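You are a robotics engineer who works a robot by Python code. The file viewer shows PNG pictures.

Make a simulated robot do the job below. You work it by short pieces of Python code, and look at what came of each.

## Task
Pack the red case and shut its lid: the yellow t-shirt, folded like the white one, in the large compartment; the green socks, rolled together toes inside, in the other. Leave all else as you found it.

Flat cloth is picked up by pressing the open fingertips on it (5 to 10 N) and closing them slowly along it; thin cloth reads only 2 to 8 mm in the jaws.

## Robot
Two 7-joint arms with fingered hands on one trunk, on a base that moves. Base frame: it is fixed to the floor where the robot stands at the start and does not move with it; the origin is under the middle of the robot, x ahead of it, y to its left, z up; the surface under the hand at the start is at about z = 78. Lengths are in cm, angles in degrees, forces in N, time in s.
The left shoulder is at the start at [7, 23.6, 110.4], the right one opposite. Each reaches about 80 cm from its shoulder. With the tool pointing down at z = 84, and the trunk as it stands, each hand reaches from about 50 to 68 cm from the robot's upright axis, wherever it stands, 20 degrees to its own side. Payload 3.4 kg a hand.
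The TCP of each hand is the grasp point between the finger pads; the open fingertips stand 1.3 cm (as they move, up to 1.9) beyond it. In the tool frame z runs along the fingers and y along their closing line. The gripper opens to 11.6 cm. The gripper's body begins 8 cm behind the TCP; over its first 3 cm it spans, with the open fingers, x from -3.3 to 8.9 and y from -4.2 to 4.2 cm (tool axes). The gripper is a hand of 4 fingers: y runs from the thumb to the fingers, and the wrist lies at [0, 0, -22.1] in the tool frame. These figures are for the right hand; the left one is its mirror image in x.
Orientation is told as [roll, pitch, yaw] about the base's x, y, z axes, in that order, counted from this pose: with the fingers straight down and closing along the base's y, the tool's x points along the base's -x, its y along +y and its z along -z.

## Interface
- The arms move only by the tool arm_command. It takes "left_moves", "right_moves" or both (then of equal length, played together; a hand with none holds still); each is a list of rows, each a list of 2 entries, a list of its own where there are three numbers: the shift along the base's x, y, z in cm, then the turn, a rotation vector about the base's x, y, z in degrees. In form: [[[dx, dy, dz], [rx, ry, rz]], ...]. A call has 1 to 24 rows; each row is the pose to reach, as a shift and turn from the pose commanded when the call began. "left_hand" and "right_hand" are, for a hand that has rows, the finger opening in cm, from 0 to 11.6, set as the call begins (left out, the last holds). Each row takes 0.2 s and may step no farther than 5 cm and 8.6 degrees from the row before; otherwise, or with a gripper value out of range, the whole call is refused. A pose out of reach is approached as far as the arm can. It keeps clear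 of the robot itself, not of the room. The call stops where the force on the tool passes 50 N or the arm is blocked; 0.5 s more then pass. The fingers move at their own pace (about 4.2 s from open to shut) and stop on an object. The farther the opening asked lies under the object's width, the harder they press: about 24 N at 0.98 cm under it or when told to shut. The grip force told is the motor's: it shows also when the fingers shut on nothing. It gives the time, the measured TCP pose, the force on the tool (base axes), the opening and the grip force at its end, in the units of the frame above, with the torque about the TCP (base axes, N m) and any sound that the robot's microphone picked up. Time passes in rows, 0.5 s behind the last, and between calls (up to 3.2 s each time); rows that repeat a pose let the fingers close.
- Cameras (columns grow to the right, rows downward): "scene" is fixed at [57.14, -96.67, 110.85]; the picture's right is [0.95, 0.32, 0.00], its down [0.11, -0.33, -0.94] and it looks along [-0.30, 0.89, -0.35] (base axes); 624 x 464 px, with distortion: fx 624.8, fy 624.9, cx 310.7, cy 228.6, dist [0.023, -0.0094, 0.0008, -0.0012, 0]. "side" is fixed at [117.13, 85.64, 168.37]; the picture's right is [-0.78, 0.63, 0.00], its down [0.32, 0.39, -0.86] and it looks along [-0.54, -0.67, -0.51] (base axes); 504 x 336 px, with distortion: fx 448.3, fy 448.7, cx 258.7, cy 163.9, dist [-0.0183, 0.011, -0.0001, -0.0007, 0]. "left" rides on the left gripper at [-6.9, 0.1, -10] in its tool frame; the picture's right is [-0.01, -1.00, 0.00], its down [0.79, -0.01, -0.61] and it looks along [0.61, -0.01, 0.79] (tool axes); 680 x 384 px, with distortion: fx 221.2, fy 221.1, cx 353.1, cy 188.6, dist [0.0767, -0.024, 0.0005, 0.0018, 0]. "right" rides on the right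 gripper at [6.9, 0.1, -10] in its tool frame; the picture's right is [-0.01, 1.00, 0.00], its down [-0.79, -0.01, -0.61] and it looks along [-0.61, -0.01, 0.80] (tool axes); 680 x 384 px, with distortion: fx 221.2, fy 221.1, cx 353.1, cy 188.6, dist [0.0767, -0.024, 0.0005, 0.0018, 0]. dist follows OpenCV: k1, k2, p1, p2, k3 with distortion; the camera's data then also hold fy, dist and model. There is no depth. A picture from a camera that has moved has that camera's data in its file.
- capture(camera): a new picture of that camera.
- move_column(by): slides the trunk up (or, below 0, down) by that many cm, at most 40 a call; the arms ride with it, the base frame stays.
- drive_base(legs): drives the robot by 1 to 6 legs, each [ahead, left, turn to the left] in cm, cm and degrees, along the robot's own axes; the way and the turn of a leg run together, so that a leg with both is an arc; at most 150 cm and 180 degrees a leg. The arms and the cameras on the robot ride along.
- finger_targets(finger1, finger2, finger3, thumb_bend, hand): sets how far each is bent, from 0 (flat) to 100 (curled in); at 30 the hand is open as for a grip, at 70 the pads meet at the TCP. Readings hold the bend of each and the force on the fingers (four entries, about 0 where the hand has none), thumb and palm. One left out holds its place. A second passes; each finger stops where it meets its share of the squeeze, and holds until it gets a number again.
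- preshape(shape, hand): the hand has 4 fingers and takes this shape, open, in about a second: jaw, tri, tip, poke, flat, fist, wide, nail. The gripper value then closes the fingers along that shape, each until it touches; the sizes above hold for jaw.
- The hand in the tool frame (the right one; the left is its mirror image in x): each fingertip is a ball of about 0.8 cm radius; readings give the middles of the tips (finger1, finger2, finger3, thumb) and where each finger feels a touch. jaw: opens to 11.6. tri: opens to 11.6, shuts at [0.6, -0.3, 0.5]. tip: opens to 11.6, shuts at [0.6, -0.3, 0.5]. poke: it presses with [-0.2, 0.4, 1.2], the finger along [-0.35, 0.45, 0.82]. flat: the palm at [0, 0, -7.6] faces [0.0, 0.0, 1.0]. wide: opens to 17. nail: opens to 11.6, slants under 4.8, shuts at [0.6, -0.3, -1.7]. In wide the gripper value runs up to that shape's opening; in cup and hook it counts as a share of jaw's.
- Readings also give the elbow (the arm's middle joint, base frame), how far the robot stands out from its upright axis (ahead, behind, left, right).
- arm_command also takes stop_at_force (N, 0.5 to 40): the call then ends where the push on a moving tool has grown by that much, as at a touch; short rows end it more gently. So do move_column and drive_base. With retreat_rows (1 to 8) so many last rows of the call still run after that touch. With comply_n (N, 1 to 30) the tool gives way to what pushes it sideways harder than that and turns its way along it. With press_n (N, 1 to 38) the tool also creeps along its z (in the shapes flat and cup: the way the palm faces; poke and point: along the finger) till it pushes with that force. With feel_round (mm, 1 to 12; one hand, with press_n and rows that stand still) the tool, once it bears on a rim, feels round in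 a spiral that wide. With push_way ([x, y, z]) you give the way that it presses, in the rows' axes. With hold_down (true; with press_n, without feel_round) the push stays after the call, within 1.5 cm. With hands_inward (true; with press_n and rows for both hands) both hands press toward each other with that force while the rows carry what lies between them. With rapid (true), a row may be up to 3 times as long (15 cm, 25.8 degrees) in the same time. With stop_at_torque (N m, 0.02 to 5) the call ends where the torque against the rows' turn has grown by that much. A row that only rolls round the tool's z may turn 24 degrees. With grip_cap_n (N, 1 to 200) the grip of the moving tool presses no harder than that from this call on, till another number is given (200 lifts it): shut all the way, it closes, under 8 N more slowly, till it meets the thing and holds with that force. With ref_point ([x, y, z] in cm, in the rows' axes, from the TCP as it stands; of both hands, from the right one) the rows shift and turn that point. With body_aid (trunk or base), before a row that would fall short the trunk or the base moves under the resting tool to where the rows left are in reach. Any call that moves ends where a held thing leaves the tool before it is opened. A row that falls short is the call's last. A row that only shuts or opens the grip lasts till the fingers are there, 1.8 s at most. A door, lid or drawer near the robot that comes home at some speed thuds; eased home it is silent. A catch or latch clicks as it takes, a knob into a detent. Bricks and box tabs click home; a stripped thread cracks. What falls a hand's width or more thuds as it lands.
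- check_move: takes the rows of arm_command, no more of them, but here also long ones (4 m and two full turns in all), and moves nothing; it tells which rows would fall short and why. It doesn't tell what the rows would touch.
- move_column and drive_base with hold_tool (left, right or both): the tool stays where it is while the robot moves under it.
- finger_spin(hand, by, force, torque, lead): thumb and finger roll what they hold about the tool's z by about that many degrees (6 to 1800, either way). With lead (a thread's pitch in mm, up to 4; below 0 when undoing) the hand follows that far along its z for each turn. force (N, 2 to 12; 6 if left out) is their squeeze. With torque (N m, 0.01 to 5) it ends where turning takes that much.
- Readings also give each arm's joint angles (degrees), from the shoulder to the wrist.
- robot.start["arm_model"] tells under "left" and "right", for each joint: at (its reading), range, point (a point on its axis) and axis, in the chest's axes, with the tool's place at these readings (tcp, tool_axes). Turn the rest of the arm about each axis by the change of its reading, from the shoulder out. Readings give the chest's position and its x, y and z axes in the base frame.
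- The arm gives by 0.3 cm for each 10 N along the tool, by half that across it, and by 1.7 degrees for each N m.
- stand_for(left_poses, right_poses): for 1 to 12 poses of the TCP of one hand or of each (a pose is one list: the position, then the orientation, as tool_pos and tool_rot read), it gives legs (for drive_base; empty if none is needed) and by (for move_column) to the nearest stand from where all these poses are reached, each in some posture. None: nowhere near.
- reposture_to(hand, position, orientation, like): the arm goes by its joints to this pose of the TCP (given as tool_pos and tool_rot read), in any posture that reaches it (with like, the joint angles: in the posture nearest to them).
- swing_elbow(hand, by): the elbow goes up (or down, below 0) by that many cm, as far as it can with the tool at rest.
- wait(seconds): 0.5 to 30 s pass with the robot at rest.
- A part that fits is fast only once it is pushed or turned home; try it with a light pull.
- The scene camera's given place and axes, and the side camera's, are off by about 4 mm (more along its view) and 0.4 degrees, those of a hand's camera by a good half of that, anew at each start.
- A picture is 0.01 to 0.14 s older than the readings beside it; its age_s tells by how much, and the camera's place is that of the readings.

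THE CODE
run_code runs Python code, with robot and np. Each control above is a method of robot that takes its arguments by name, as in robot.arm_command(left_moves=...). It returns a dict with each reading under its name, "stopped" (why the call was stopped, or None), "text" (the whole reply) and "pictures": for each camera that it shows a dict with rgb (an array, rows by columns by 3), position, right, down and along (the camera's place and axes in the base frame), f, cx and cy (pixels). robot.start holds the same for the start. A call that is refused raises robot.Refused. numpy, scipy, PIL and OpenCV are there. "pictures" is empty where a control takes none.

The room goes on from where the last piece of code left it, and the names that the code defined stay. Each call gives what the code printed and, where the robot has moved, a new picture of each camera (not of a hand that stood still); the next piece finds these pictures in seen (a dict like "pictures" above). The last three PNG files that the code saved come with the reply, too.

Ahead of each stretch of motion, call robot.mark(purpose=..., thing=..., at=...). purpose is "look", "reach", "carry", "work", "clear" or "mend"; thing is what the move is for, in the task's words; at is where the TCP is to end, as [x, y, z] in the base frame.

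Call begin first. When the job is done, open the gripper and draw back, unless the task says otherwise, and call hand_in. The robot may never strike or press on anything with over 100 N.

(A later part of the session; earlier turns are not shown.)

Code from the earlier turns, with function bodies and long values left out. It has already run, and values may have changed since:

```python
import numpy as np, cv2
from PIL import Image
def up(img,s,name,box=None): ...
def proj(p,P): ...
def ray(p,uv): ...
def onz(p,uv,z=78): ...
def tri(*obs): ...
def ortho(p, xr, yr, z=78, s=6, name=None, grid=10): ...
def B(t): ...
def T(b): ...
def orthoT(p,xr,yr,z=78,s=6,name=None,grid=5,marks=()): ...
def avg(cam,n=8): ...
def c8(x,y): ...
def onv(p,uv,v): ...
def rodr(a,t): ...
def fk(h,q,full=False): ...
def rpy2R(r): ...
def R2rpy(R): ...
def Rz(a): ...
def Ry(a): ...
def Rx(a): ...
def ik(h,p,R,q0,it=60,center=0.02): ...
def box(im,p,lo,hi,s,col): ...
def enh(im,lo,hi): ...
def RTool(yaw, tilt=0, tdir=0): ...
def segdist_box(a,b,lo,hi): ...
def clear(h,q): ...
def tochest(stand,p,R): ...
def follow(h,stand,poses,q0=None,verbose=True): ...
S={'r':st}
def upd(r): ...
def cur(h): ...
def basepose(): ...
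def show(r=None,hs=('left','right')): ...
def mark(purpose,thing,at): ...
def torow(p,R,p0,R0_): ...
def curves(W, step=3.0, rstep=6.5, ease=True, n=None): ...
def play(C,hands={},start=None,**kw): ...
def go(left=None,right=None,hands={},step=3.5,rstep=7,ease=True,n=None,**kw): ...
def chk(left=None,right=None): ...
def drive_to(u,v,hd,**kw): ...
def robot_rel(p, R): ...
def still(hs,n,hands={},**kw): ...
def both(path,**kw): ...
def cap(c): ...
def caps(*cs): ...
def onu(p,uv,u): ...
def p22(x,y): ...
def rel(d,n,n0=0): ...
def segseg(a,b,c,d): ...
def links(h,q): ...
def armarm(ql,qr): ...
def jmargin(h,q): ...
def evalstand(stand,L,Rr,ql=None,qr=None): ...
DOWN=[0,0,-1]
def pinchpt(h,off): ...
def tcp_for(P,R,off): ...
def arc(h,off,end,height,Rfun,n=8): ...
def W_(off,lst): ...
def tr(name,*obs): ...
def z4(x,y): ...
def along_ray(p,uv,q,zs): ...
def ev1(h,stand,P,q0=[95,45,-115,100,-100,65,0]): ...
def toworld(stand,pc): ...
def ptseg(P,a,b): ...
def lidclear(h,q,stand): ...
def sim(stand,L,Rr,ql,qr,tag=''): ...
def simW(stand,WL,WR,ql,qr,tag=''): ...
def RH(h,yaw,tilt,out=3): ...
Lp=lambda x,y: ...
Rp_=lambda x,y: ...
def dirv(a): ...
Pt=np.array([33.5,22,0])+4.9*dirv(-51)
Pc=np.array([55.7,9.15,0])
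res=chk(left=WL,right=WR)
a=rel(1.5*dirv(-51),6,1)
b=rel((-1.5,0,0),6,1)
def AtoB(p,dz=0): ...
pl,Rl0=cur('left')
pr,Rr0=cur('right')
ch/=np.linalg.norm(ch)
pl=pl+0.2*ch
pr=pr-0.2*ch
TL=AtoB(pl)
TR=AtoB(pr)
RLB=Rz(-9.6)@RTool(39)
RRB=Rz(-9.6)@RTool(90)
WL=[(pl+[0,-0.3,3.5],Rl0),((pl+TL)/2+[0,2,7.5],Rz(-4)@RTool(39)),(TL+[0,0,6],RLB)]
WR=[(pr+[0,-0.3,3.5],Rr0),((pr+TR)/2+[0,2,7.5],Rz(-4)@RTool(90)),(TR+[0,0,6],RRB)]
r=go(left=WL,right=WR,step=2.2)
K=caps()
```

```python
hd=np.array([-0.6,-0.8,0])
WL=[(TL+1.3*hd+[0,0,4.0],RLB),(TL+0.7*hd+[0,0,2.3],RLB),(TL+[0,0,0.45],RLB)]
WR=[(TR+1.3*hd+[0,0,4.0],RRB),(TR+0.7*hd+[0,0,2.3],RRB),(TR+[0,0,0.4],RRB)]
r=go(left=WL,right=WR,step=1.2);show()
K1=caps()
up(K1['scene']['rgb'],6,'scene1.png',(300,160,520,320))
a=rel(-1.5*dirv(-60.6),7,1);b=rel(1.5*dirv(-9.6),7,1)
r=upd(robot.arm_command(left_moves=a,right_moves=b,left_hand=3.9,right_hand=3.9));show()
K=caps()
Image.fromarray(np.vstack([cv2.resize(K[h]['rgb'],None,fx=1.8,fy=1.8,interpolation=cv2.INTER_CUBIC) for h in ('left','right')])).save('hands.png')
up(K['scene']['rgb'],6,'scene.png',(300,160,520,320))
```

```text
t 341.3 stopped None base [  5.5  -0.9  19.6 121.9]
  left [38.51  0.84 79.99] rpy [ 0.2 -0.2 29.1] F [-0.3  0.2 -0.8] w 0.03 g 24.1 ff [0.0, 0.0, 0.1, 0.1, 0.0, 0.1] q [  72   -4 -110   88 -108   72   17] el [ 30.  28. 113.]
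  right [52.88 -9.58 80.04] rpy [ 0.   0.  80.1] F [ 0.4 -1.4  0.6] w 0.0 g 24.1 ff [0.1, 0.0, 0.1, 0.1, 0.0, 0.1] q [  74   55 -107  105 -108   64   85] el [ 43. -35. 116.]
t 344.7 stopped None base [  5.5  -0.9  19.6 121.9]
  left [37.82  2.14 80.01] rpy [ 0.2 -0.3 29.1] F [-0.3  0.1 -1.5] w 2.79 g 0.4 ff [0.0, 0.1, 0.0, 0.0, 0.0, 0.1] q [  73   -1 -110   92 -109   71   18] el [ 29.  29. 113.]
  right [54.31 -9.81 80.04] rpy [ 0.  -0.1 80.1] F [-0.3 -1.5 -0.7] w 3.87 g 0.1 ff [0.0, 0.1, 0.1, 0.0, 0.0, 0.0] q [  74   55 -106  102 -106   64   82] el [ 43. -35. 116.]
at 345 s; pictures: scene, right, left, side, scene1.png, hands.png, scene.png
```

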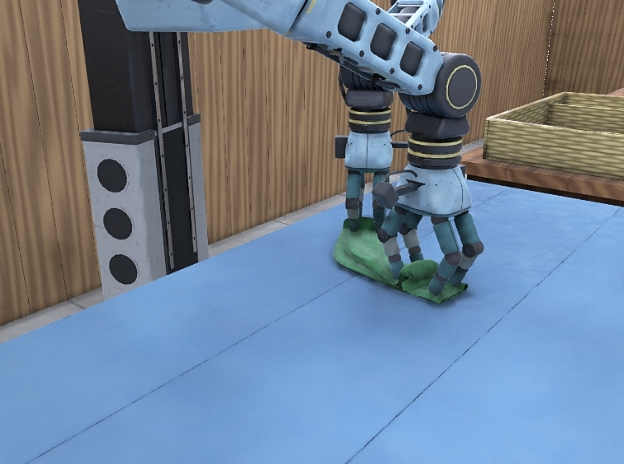

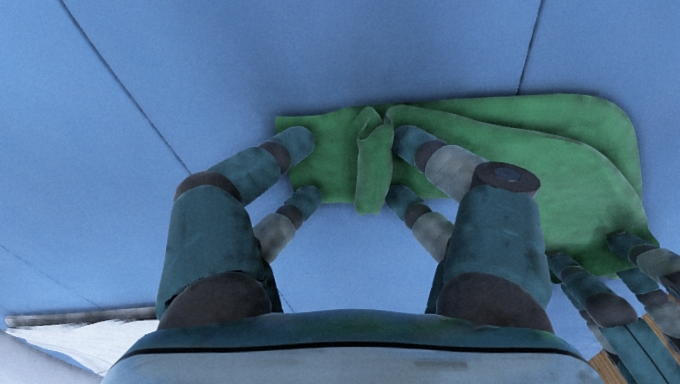

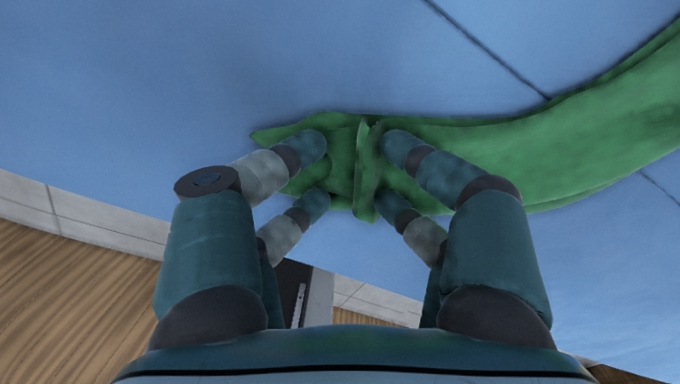

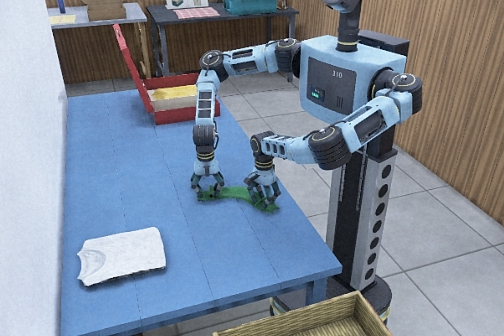

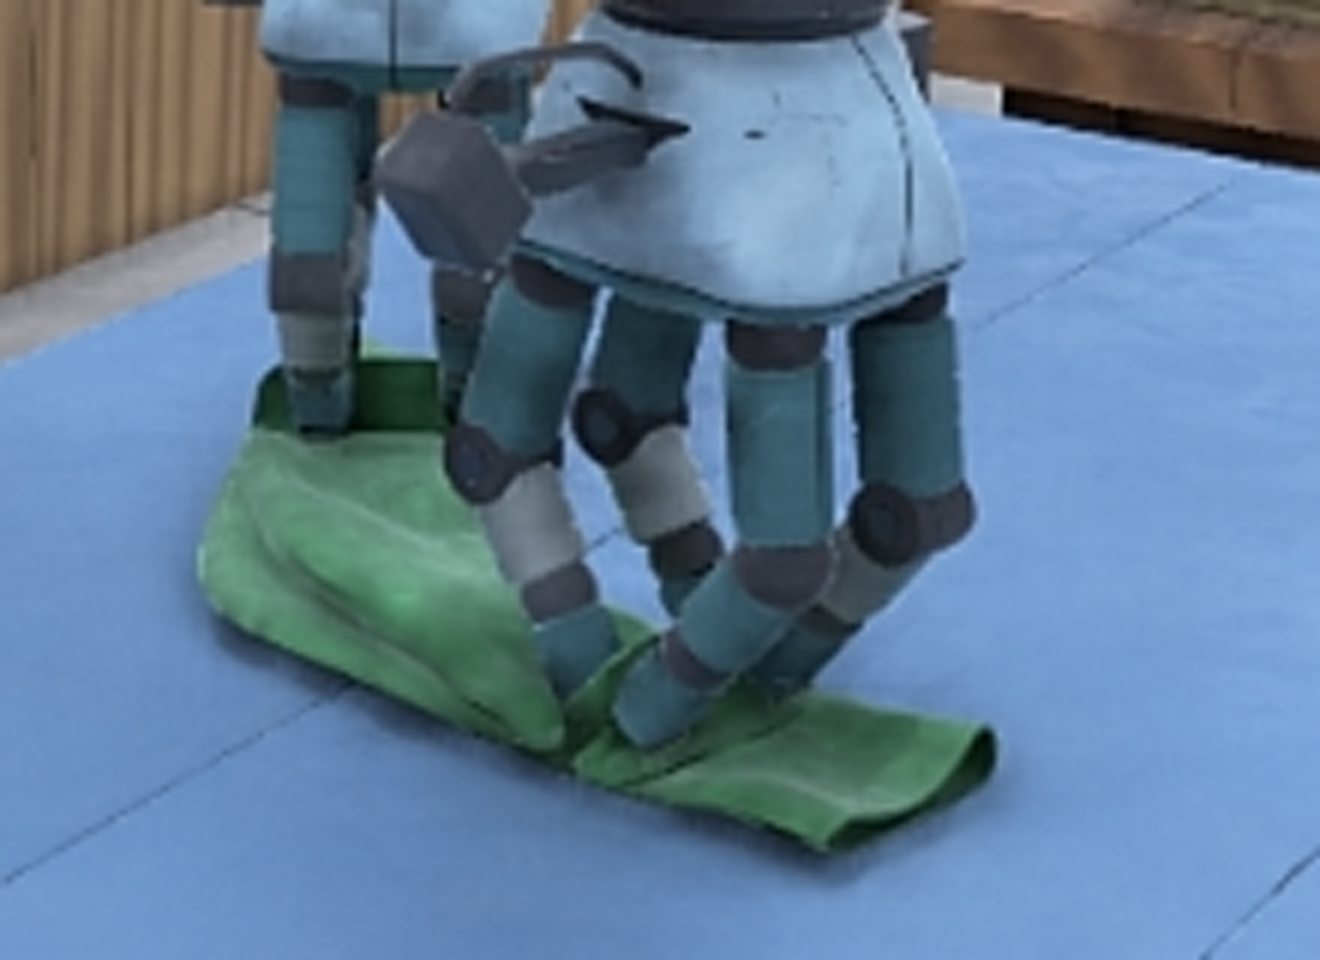

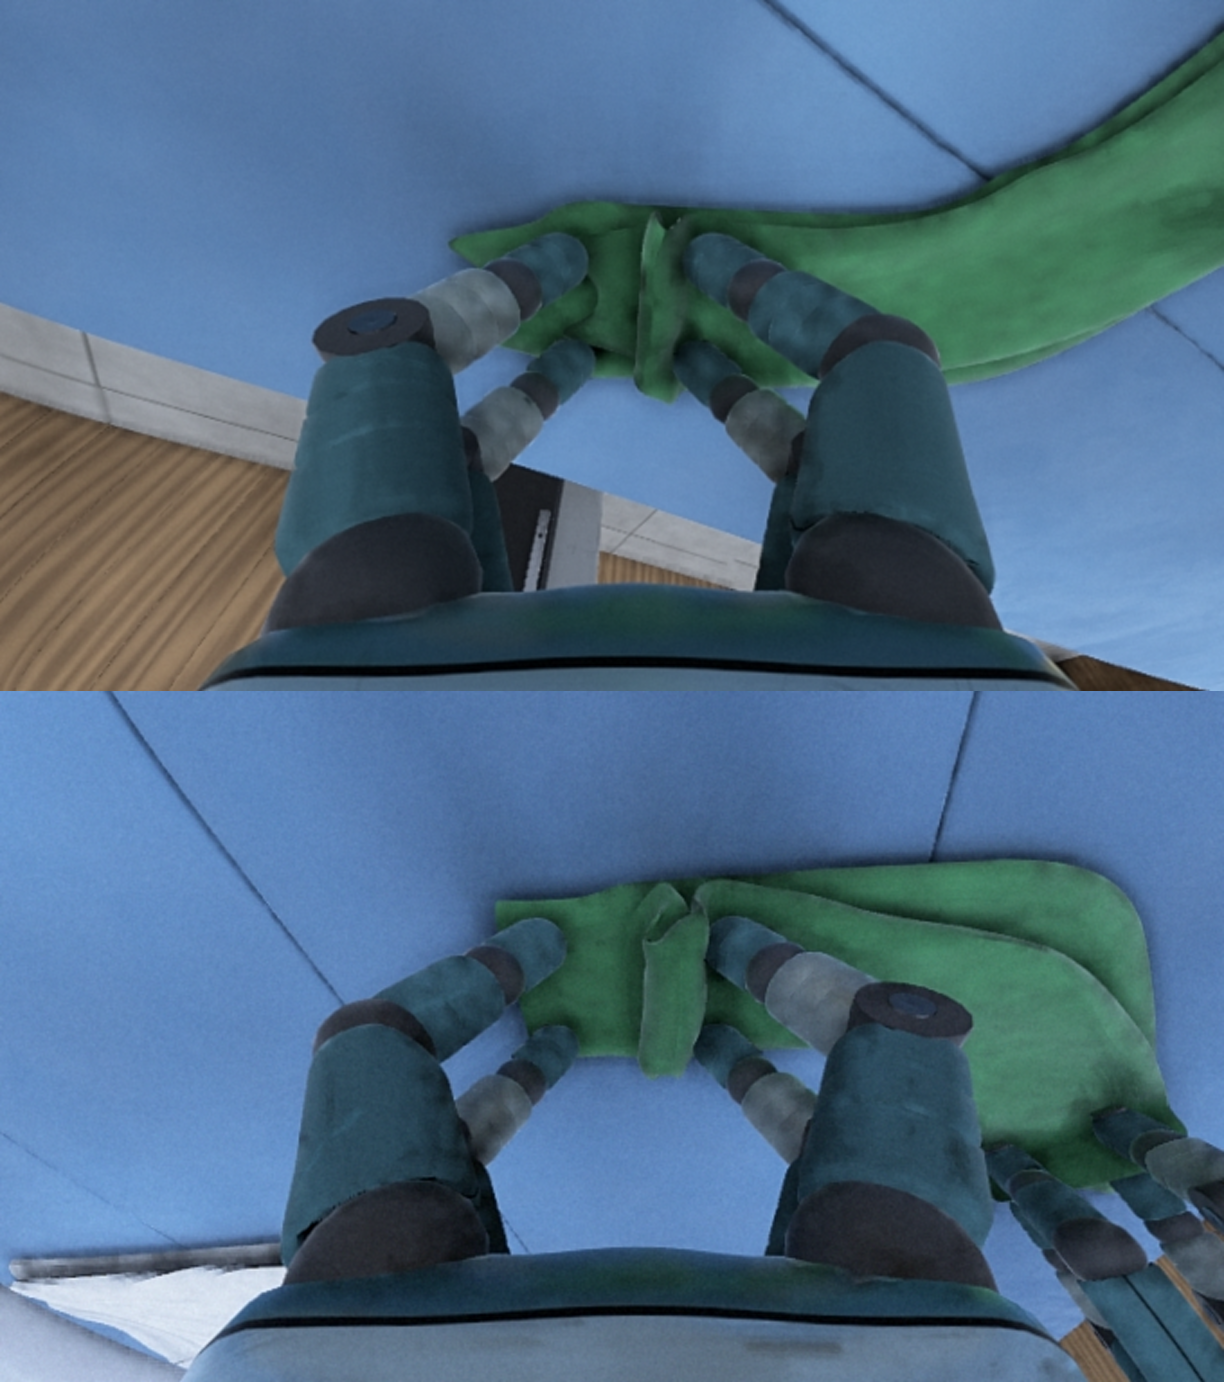

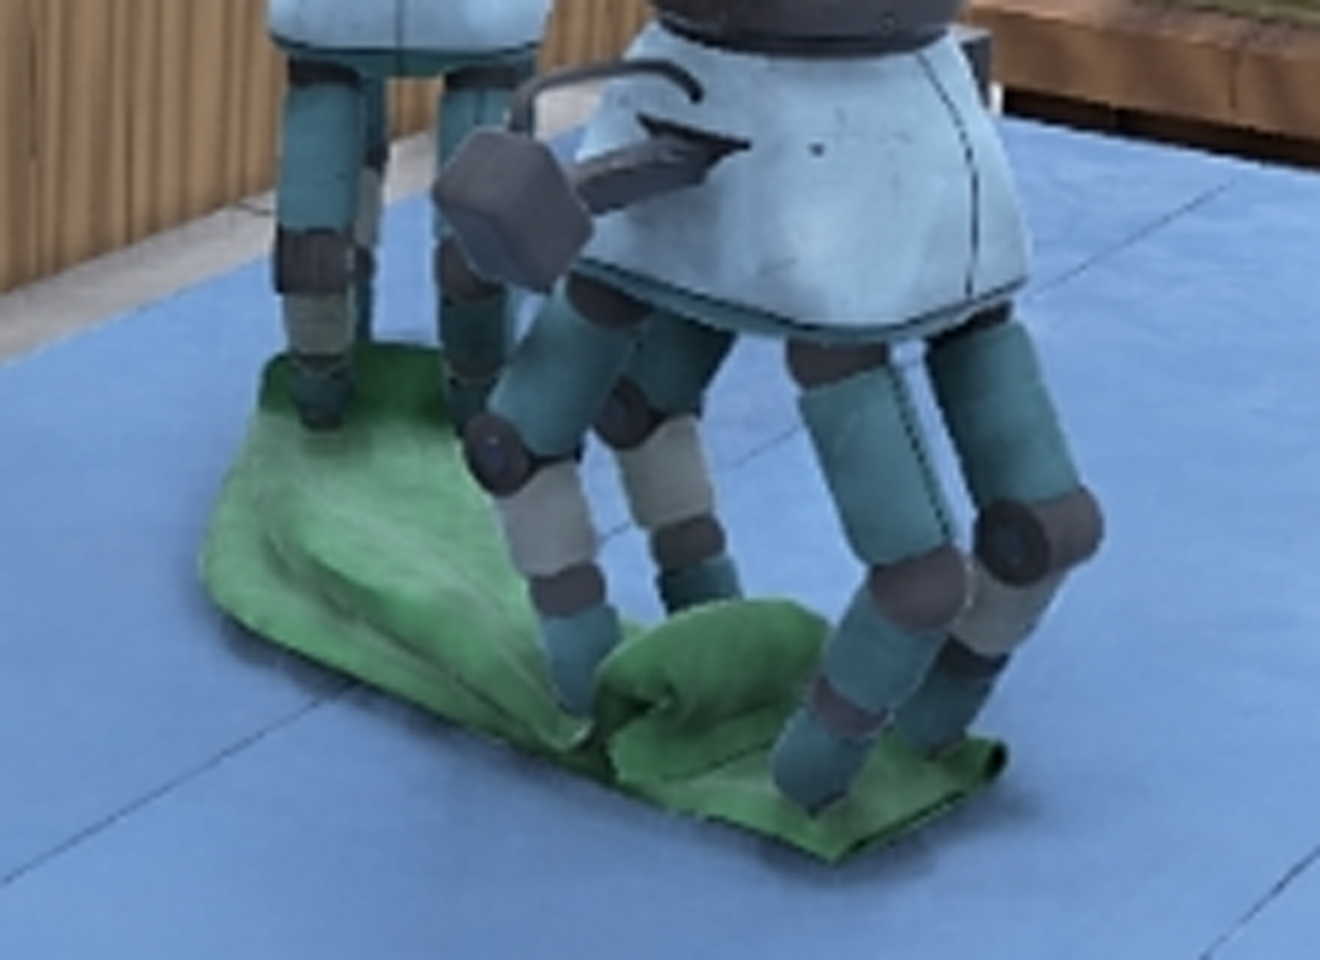

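```python
K=caps();show()
up(K['left']['rgb'],7,'l1.png',(240,95,430,245))
up(K['right']['rgb'],7,'r1.png',(260,85,450,235))
up(K['side']['rgb'],14,'side.png',(190,170,290,225))
```

```text
t 344.7 stopped None base [  5.5  -0.9  19.6 121.9]
  left [37.82  2.14 80.01] rpy [ 0.2 -0.3 29.1] F [-0.3  0.1 -1.5] w 2.79 g 0.4 ff [0.0, 0.1, 0.0, 0.0, 0.0, 0.1] q [  73   -1 -110   92 -109   71   18] el [ 29.  29. 113.]
  right [54.31 -9.81 80.04] rpy [ 0.  -0.1 80.1] F [-0.3 -1.5 -0.7] w 3.87 g 0.1 ff [0.0, 0.1, 0.1, 0.0, 0.0, 0.0] q [  74   55 -106  102 -106   64   82] el [ 43. -35. 116.]
at 345 s; pictures: l1.png, r1.png, side.png
```

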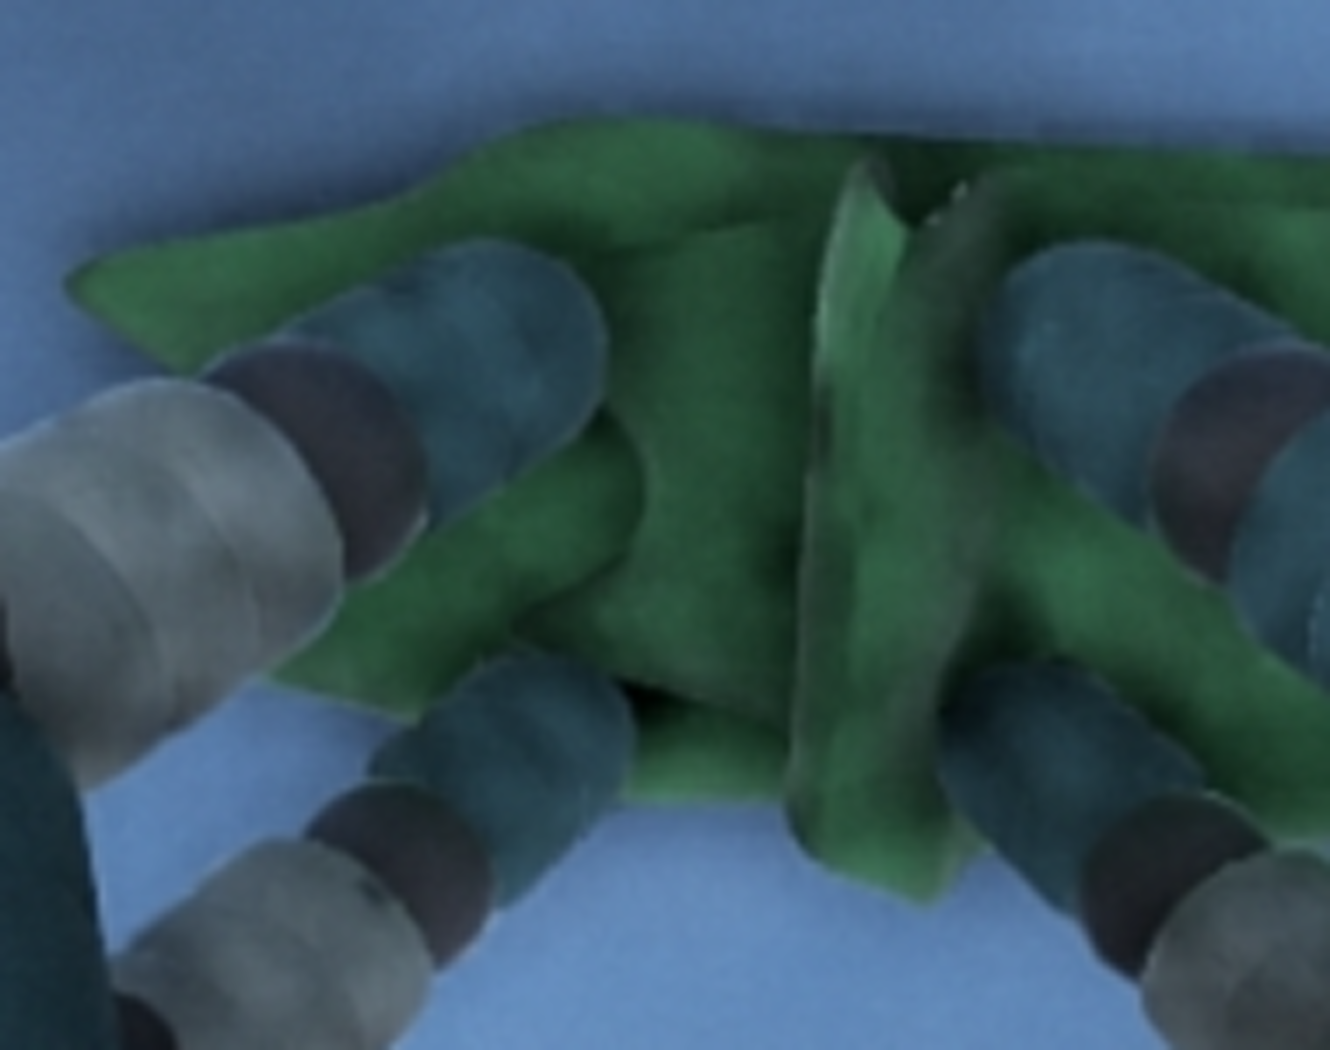

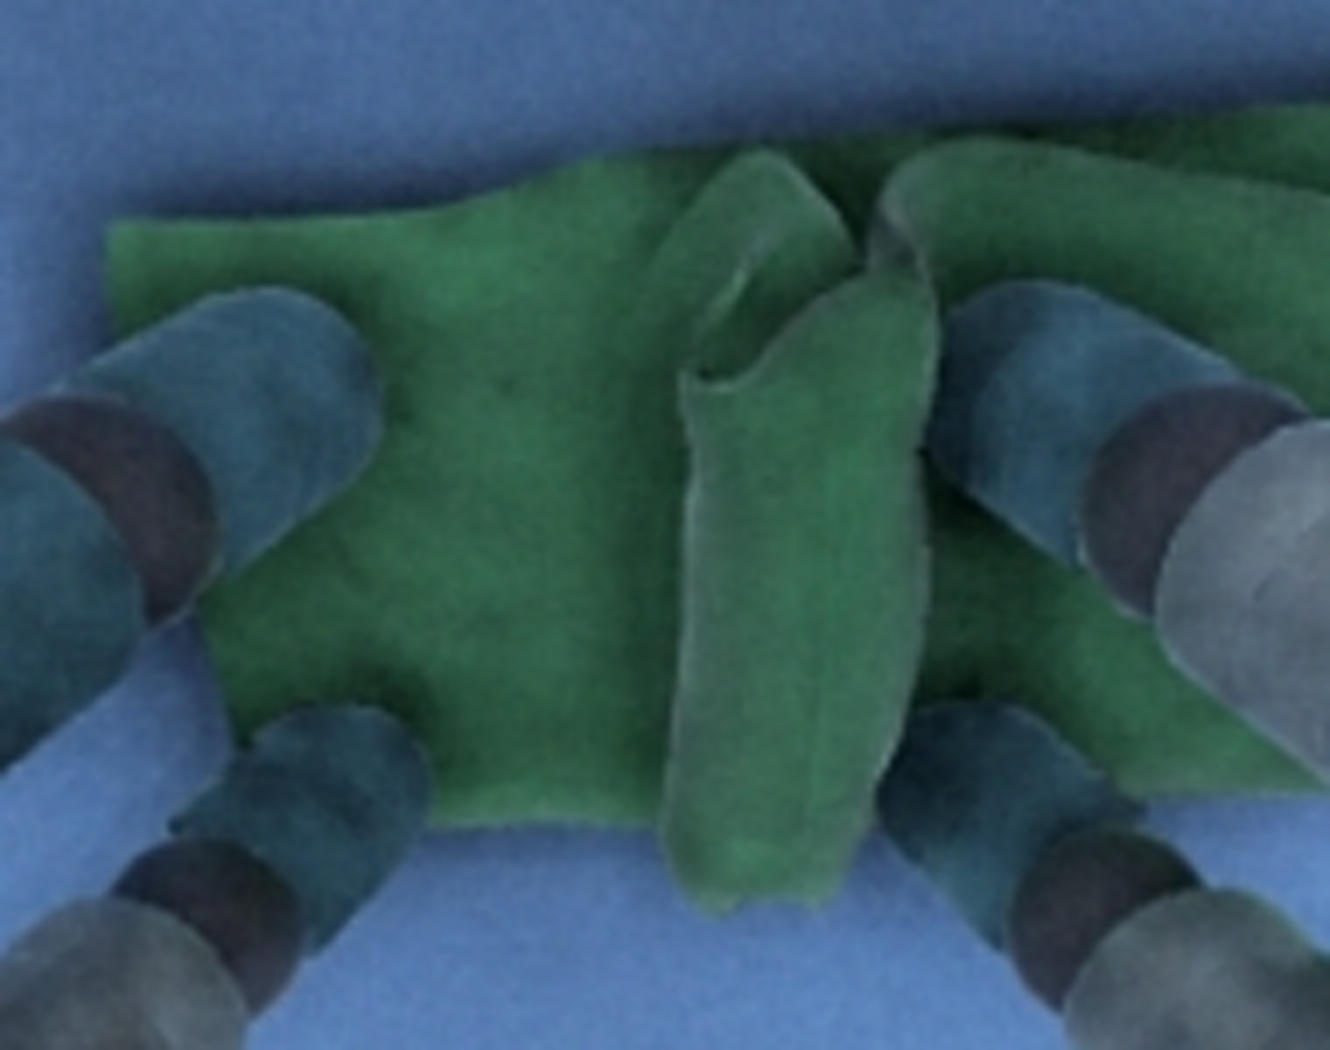

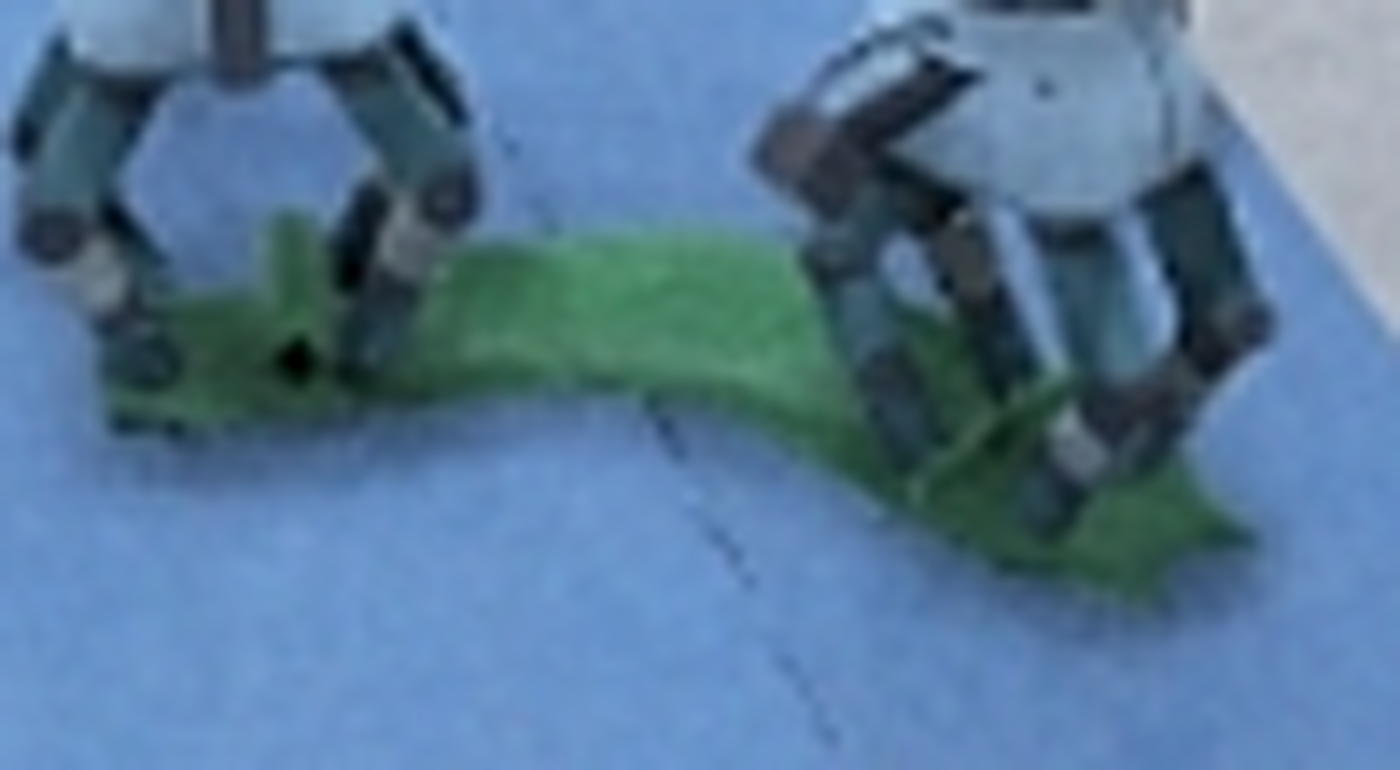

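```python
dL=dirv(-9.9)
pr,Rr0=cur('right');pl,Rl0=cur('left')
mark('mend','cuff of the top green sock',pr-4*dL)
a=rel((0,0,-0.4),2);b=rel(-0.6*dL+[0,0,0.35],3)
r=upd(robot.arm_command(left_moves=a+[a[-1]]*5,right_moves=b+[b[-1]]*4,right_hand=0.0));show()
pr,Rr0=cur('right')
W=[(pr-0.3*dL+[0,0,2.2],RTool(80.1,15,-9.9)),(pr-1.6*dL+[0,0,2.4],RTool(80.1,30,-9.9))]
r=go(right=W,step=1.5);show(hs=('right',))
K=caps()
up(K['right']['rgb'],7,'r1.png',(260,85,450,235))
up(K['scene']['rgb'],6,'scene.png',(300,160,520,320))
```

```text
t 346.7 stopped None base [  5.5  -0.9  19.6 121.9]
  left [37.84  2.12 79.65] rpy [ 0.1 -0.3 29.1] F [-0.8 -0.1  3. ] w 2.74 g 0.5 ff [0.0, 0.1, 0.0, 0.0, 0.0, 0.0] q [  72   -1 -111   91 -110   71   18] el [ 29.  29. 113.]
  right [53.75 -9.71 80.36] rpy [ 0.  -0.1 80.1] F [ 0.3 -1.1 -0.4] w 0.0 g 12.3 ff [0.1, 0.1, 0.1, 0.0, 0.1, 0.0] q [  74   55 -106  103 -107   64   83] el [ 43. -35. 116.]
t 348.7 stopped None base [  5.5  -0.9  19.6 122. ]
  right [52.24 -9.41 82.82] rpy [-30.3   0.   80.2] F [-0.3 -1.7 -0.4] w 0.0 g 23.6 ff [0.0, 0.1, 0.0, 0.1, 0.1, 0.0] q [  73   55 -114  125 -151   79  118] el [ 43. -35. 116.]
at 349 s; pictures: scene, right, left, side, r1.png, scene.png
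```

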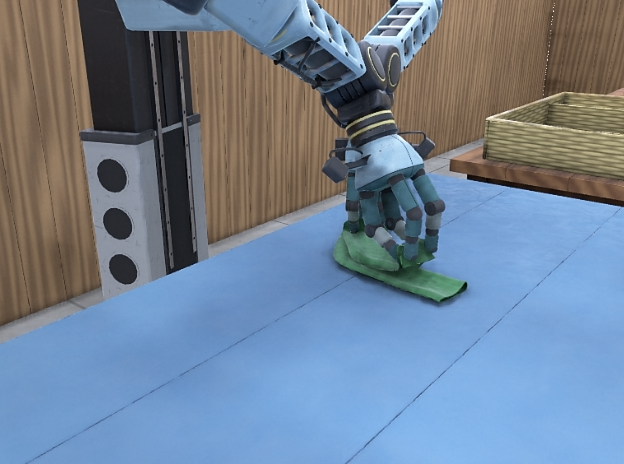

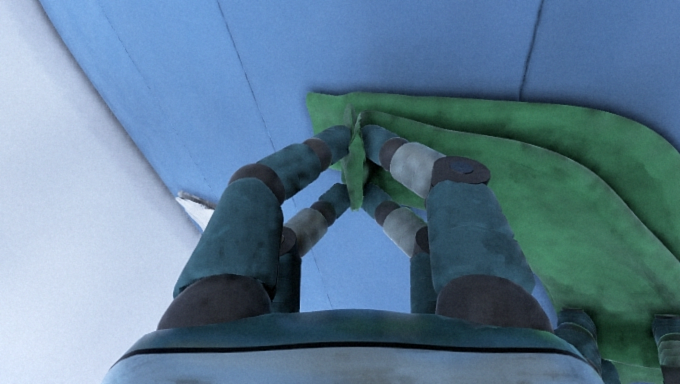

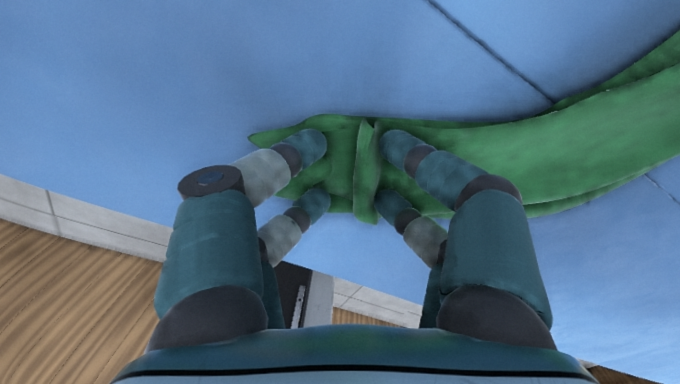

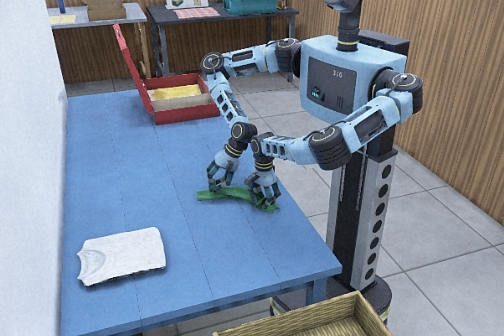

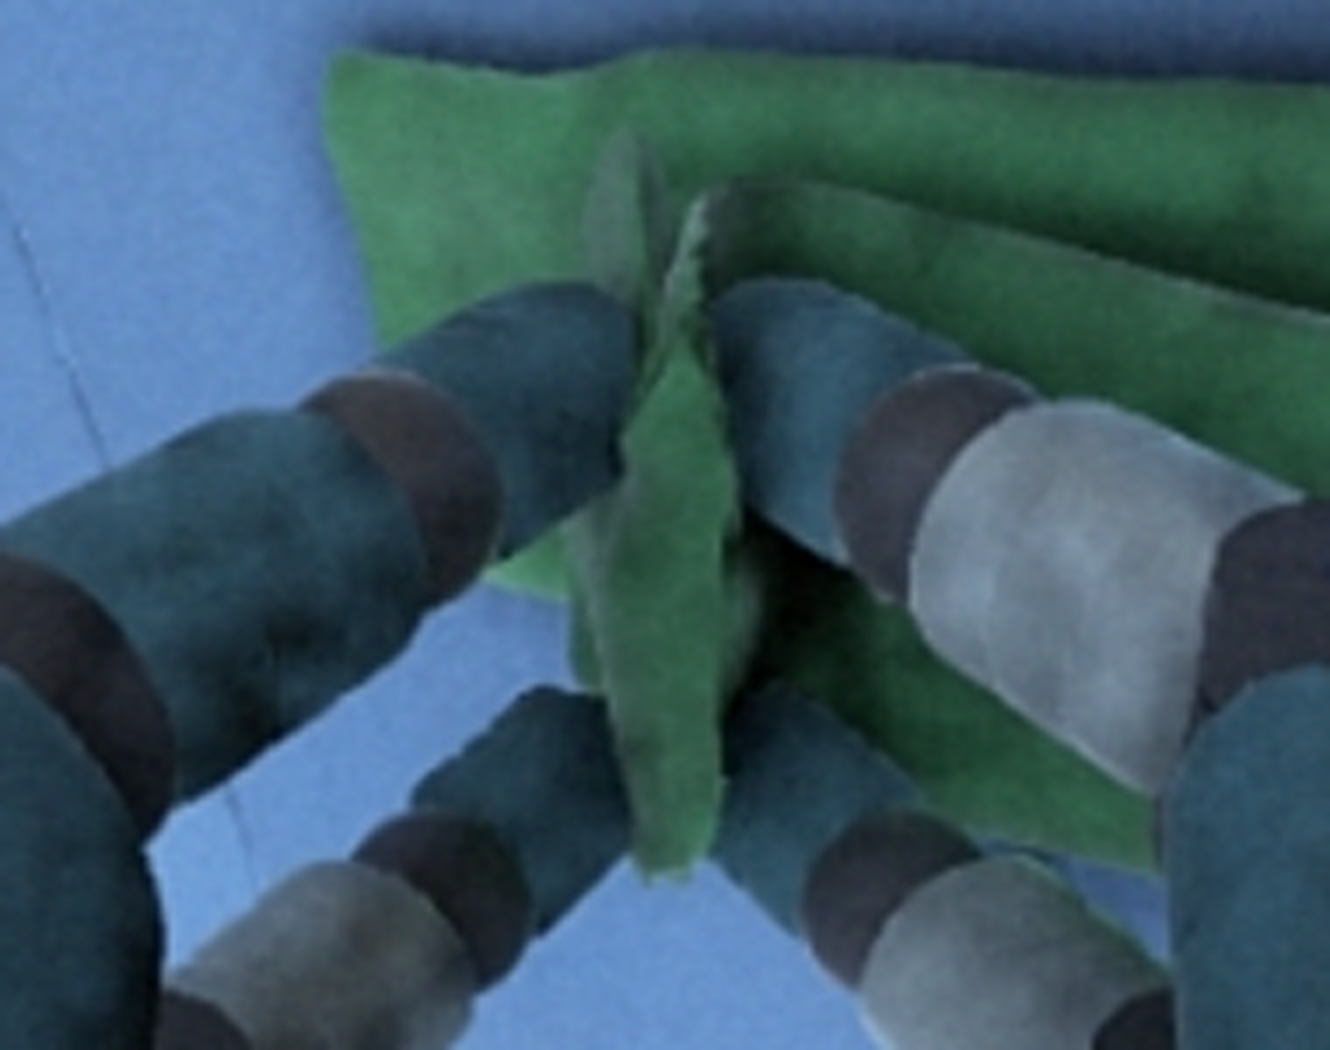

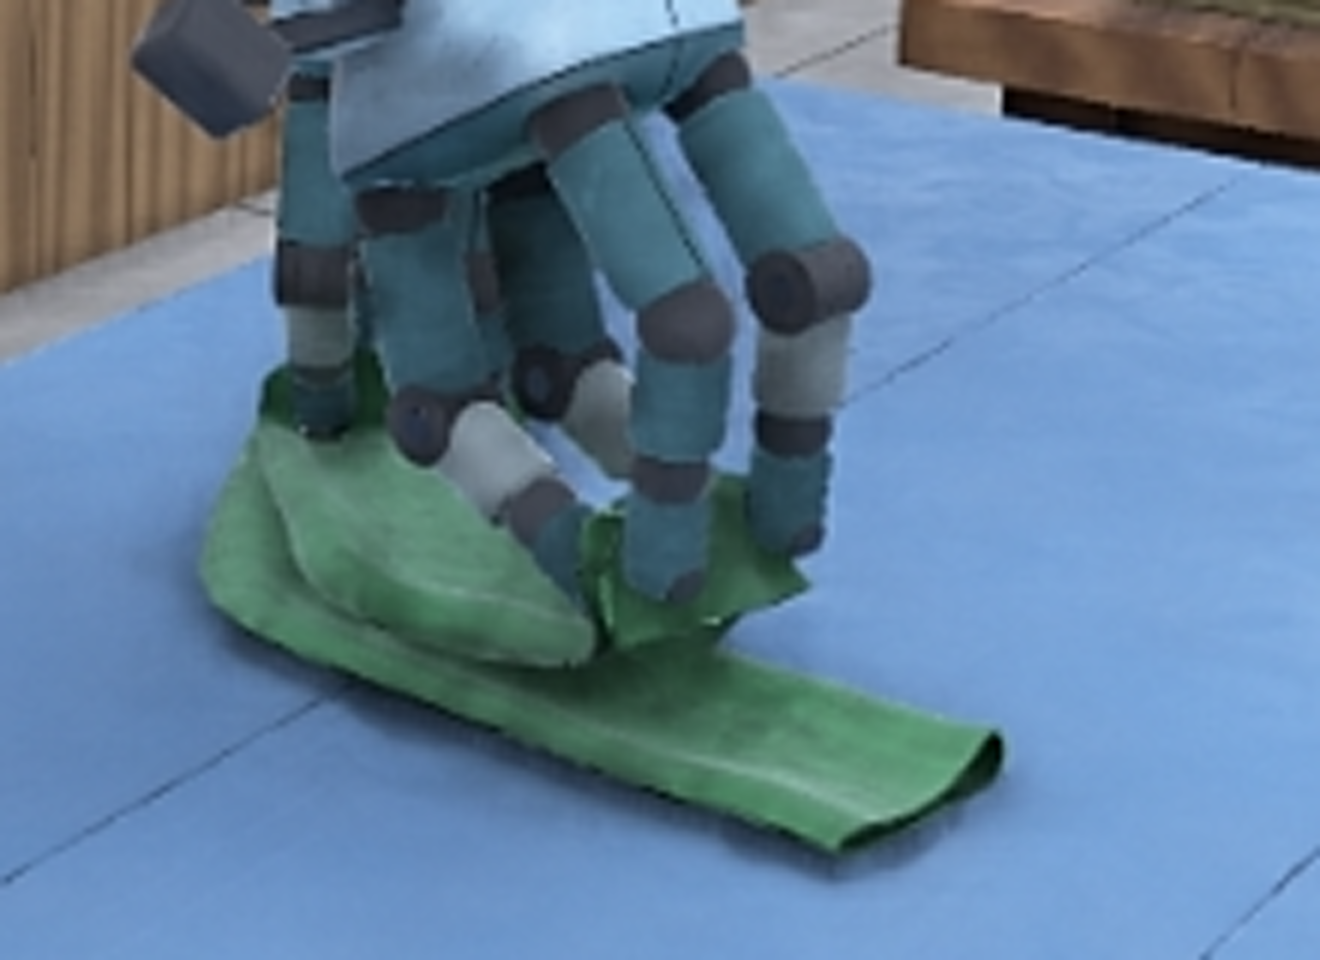

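```python
up(K['scene']['rgb'],16,'scene0.png',(385,230,455,285))
pr,Rr0=cur('right')
W=[(pr+0.3*dL+[0,-0.2,-1.0],Rr0),(pr-0.2*dL+[0,-0.4,-2.0],Rr0),(pr-0.7*dL+[0,-0.4,-2.7],Rr0)]
res=chk(right=W)
if 'every row' in res['text']:
    r=go(right=W,step=0.7);show(hs=('right',))
K=caps()
up(K['right']['rgb'],7,'r1.png',(260,85,450,235))
up(K['scene']['rgb'],6,'scene.png',(300,160,520,320))
```

```text
every row is in reach
right fingertips at the last pose, as now bent (base frame): [[43.9, -27.8, 79.1], [45.8, -24.5, 79.1], [47.0, -25.2, 79.9], [45.1, -28.5, 79.9]]
t 350.4 stopped None base [  5.5  -0.9  19.6 122. ]
  right [51.54 -9.75 80.18] rpy [-30.3   0.1  80.2] F [ 0.9 -2.6  1.5] w 0.0 g 23.7 ff [0.0, 0.1, 0.0, 0.0, 0.1, 0.1] q [  69   53 -115  122 -155   77  120] el [ 43. -34. 114.]
at 350 s; pictures: scene, right, side, scene0.png, r1.png, scene.png
```

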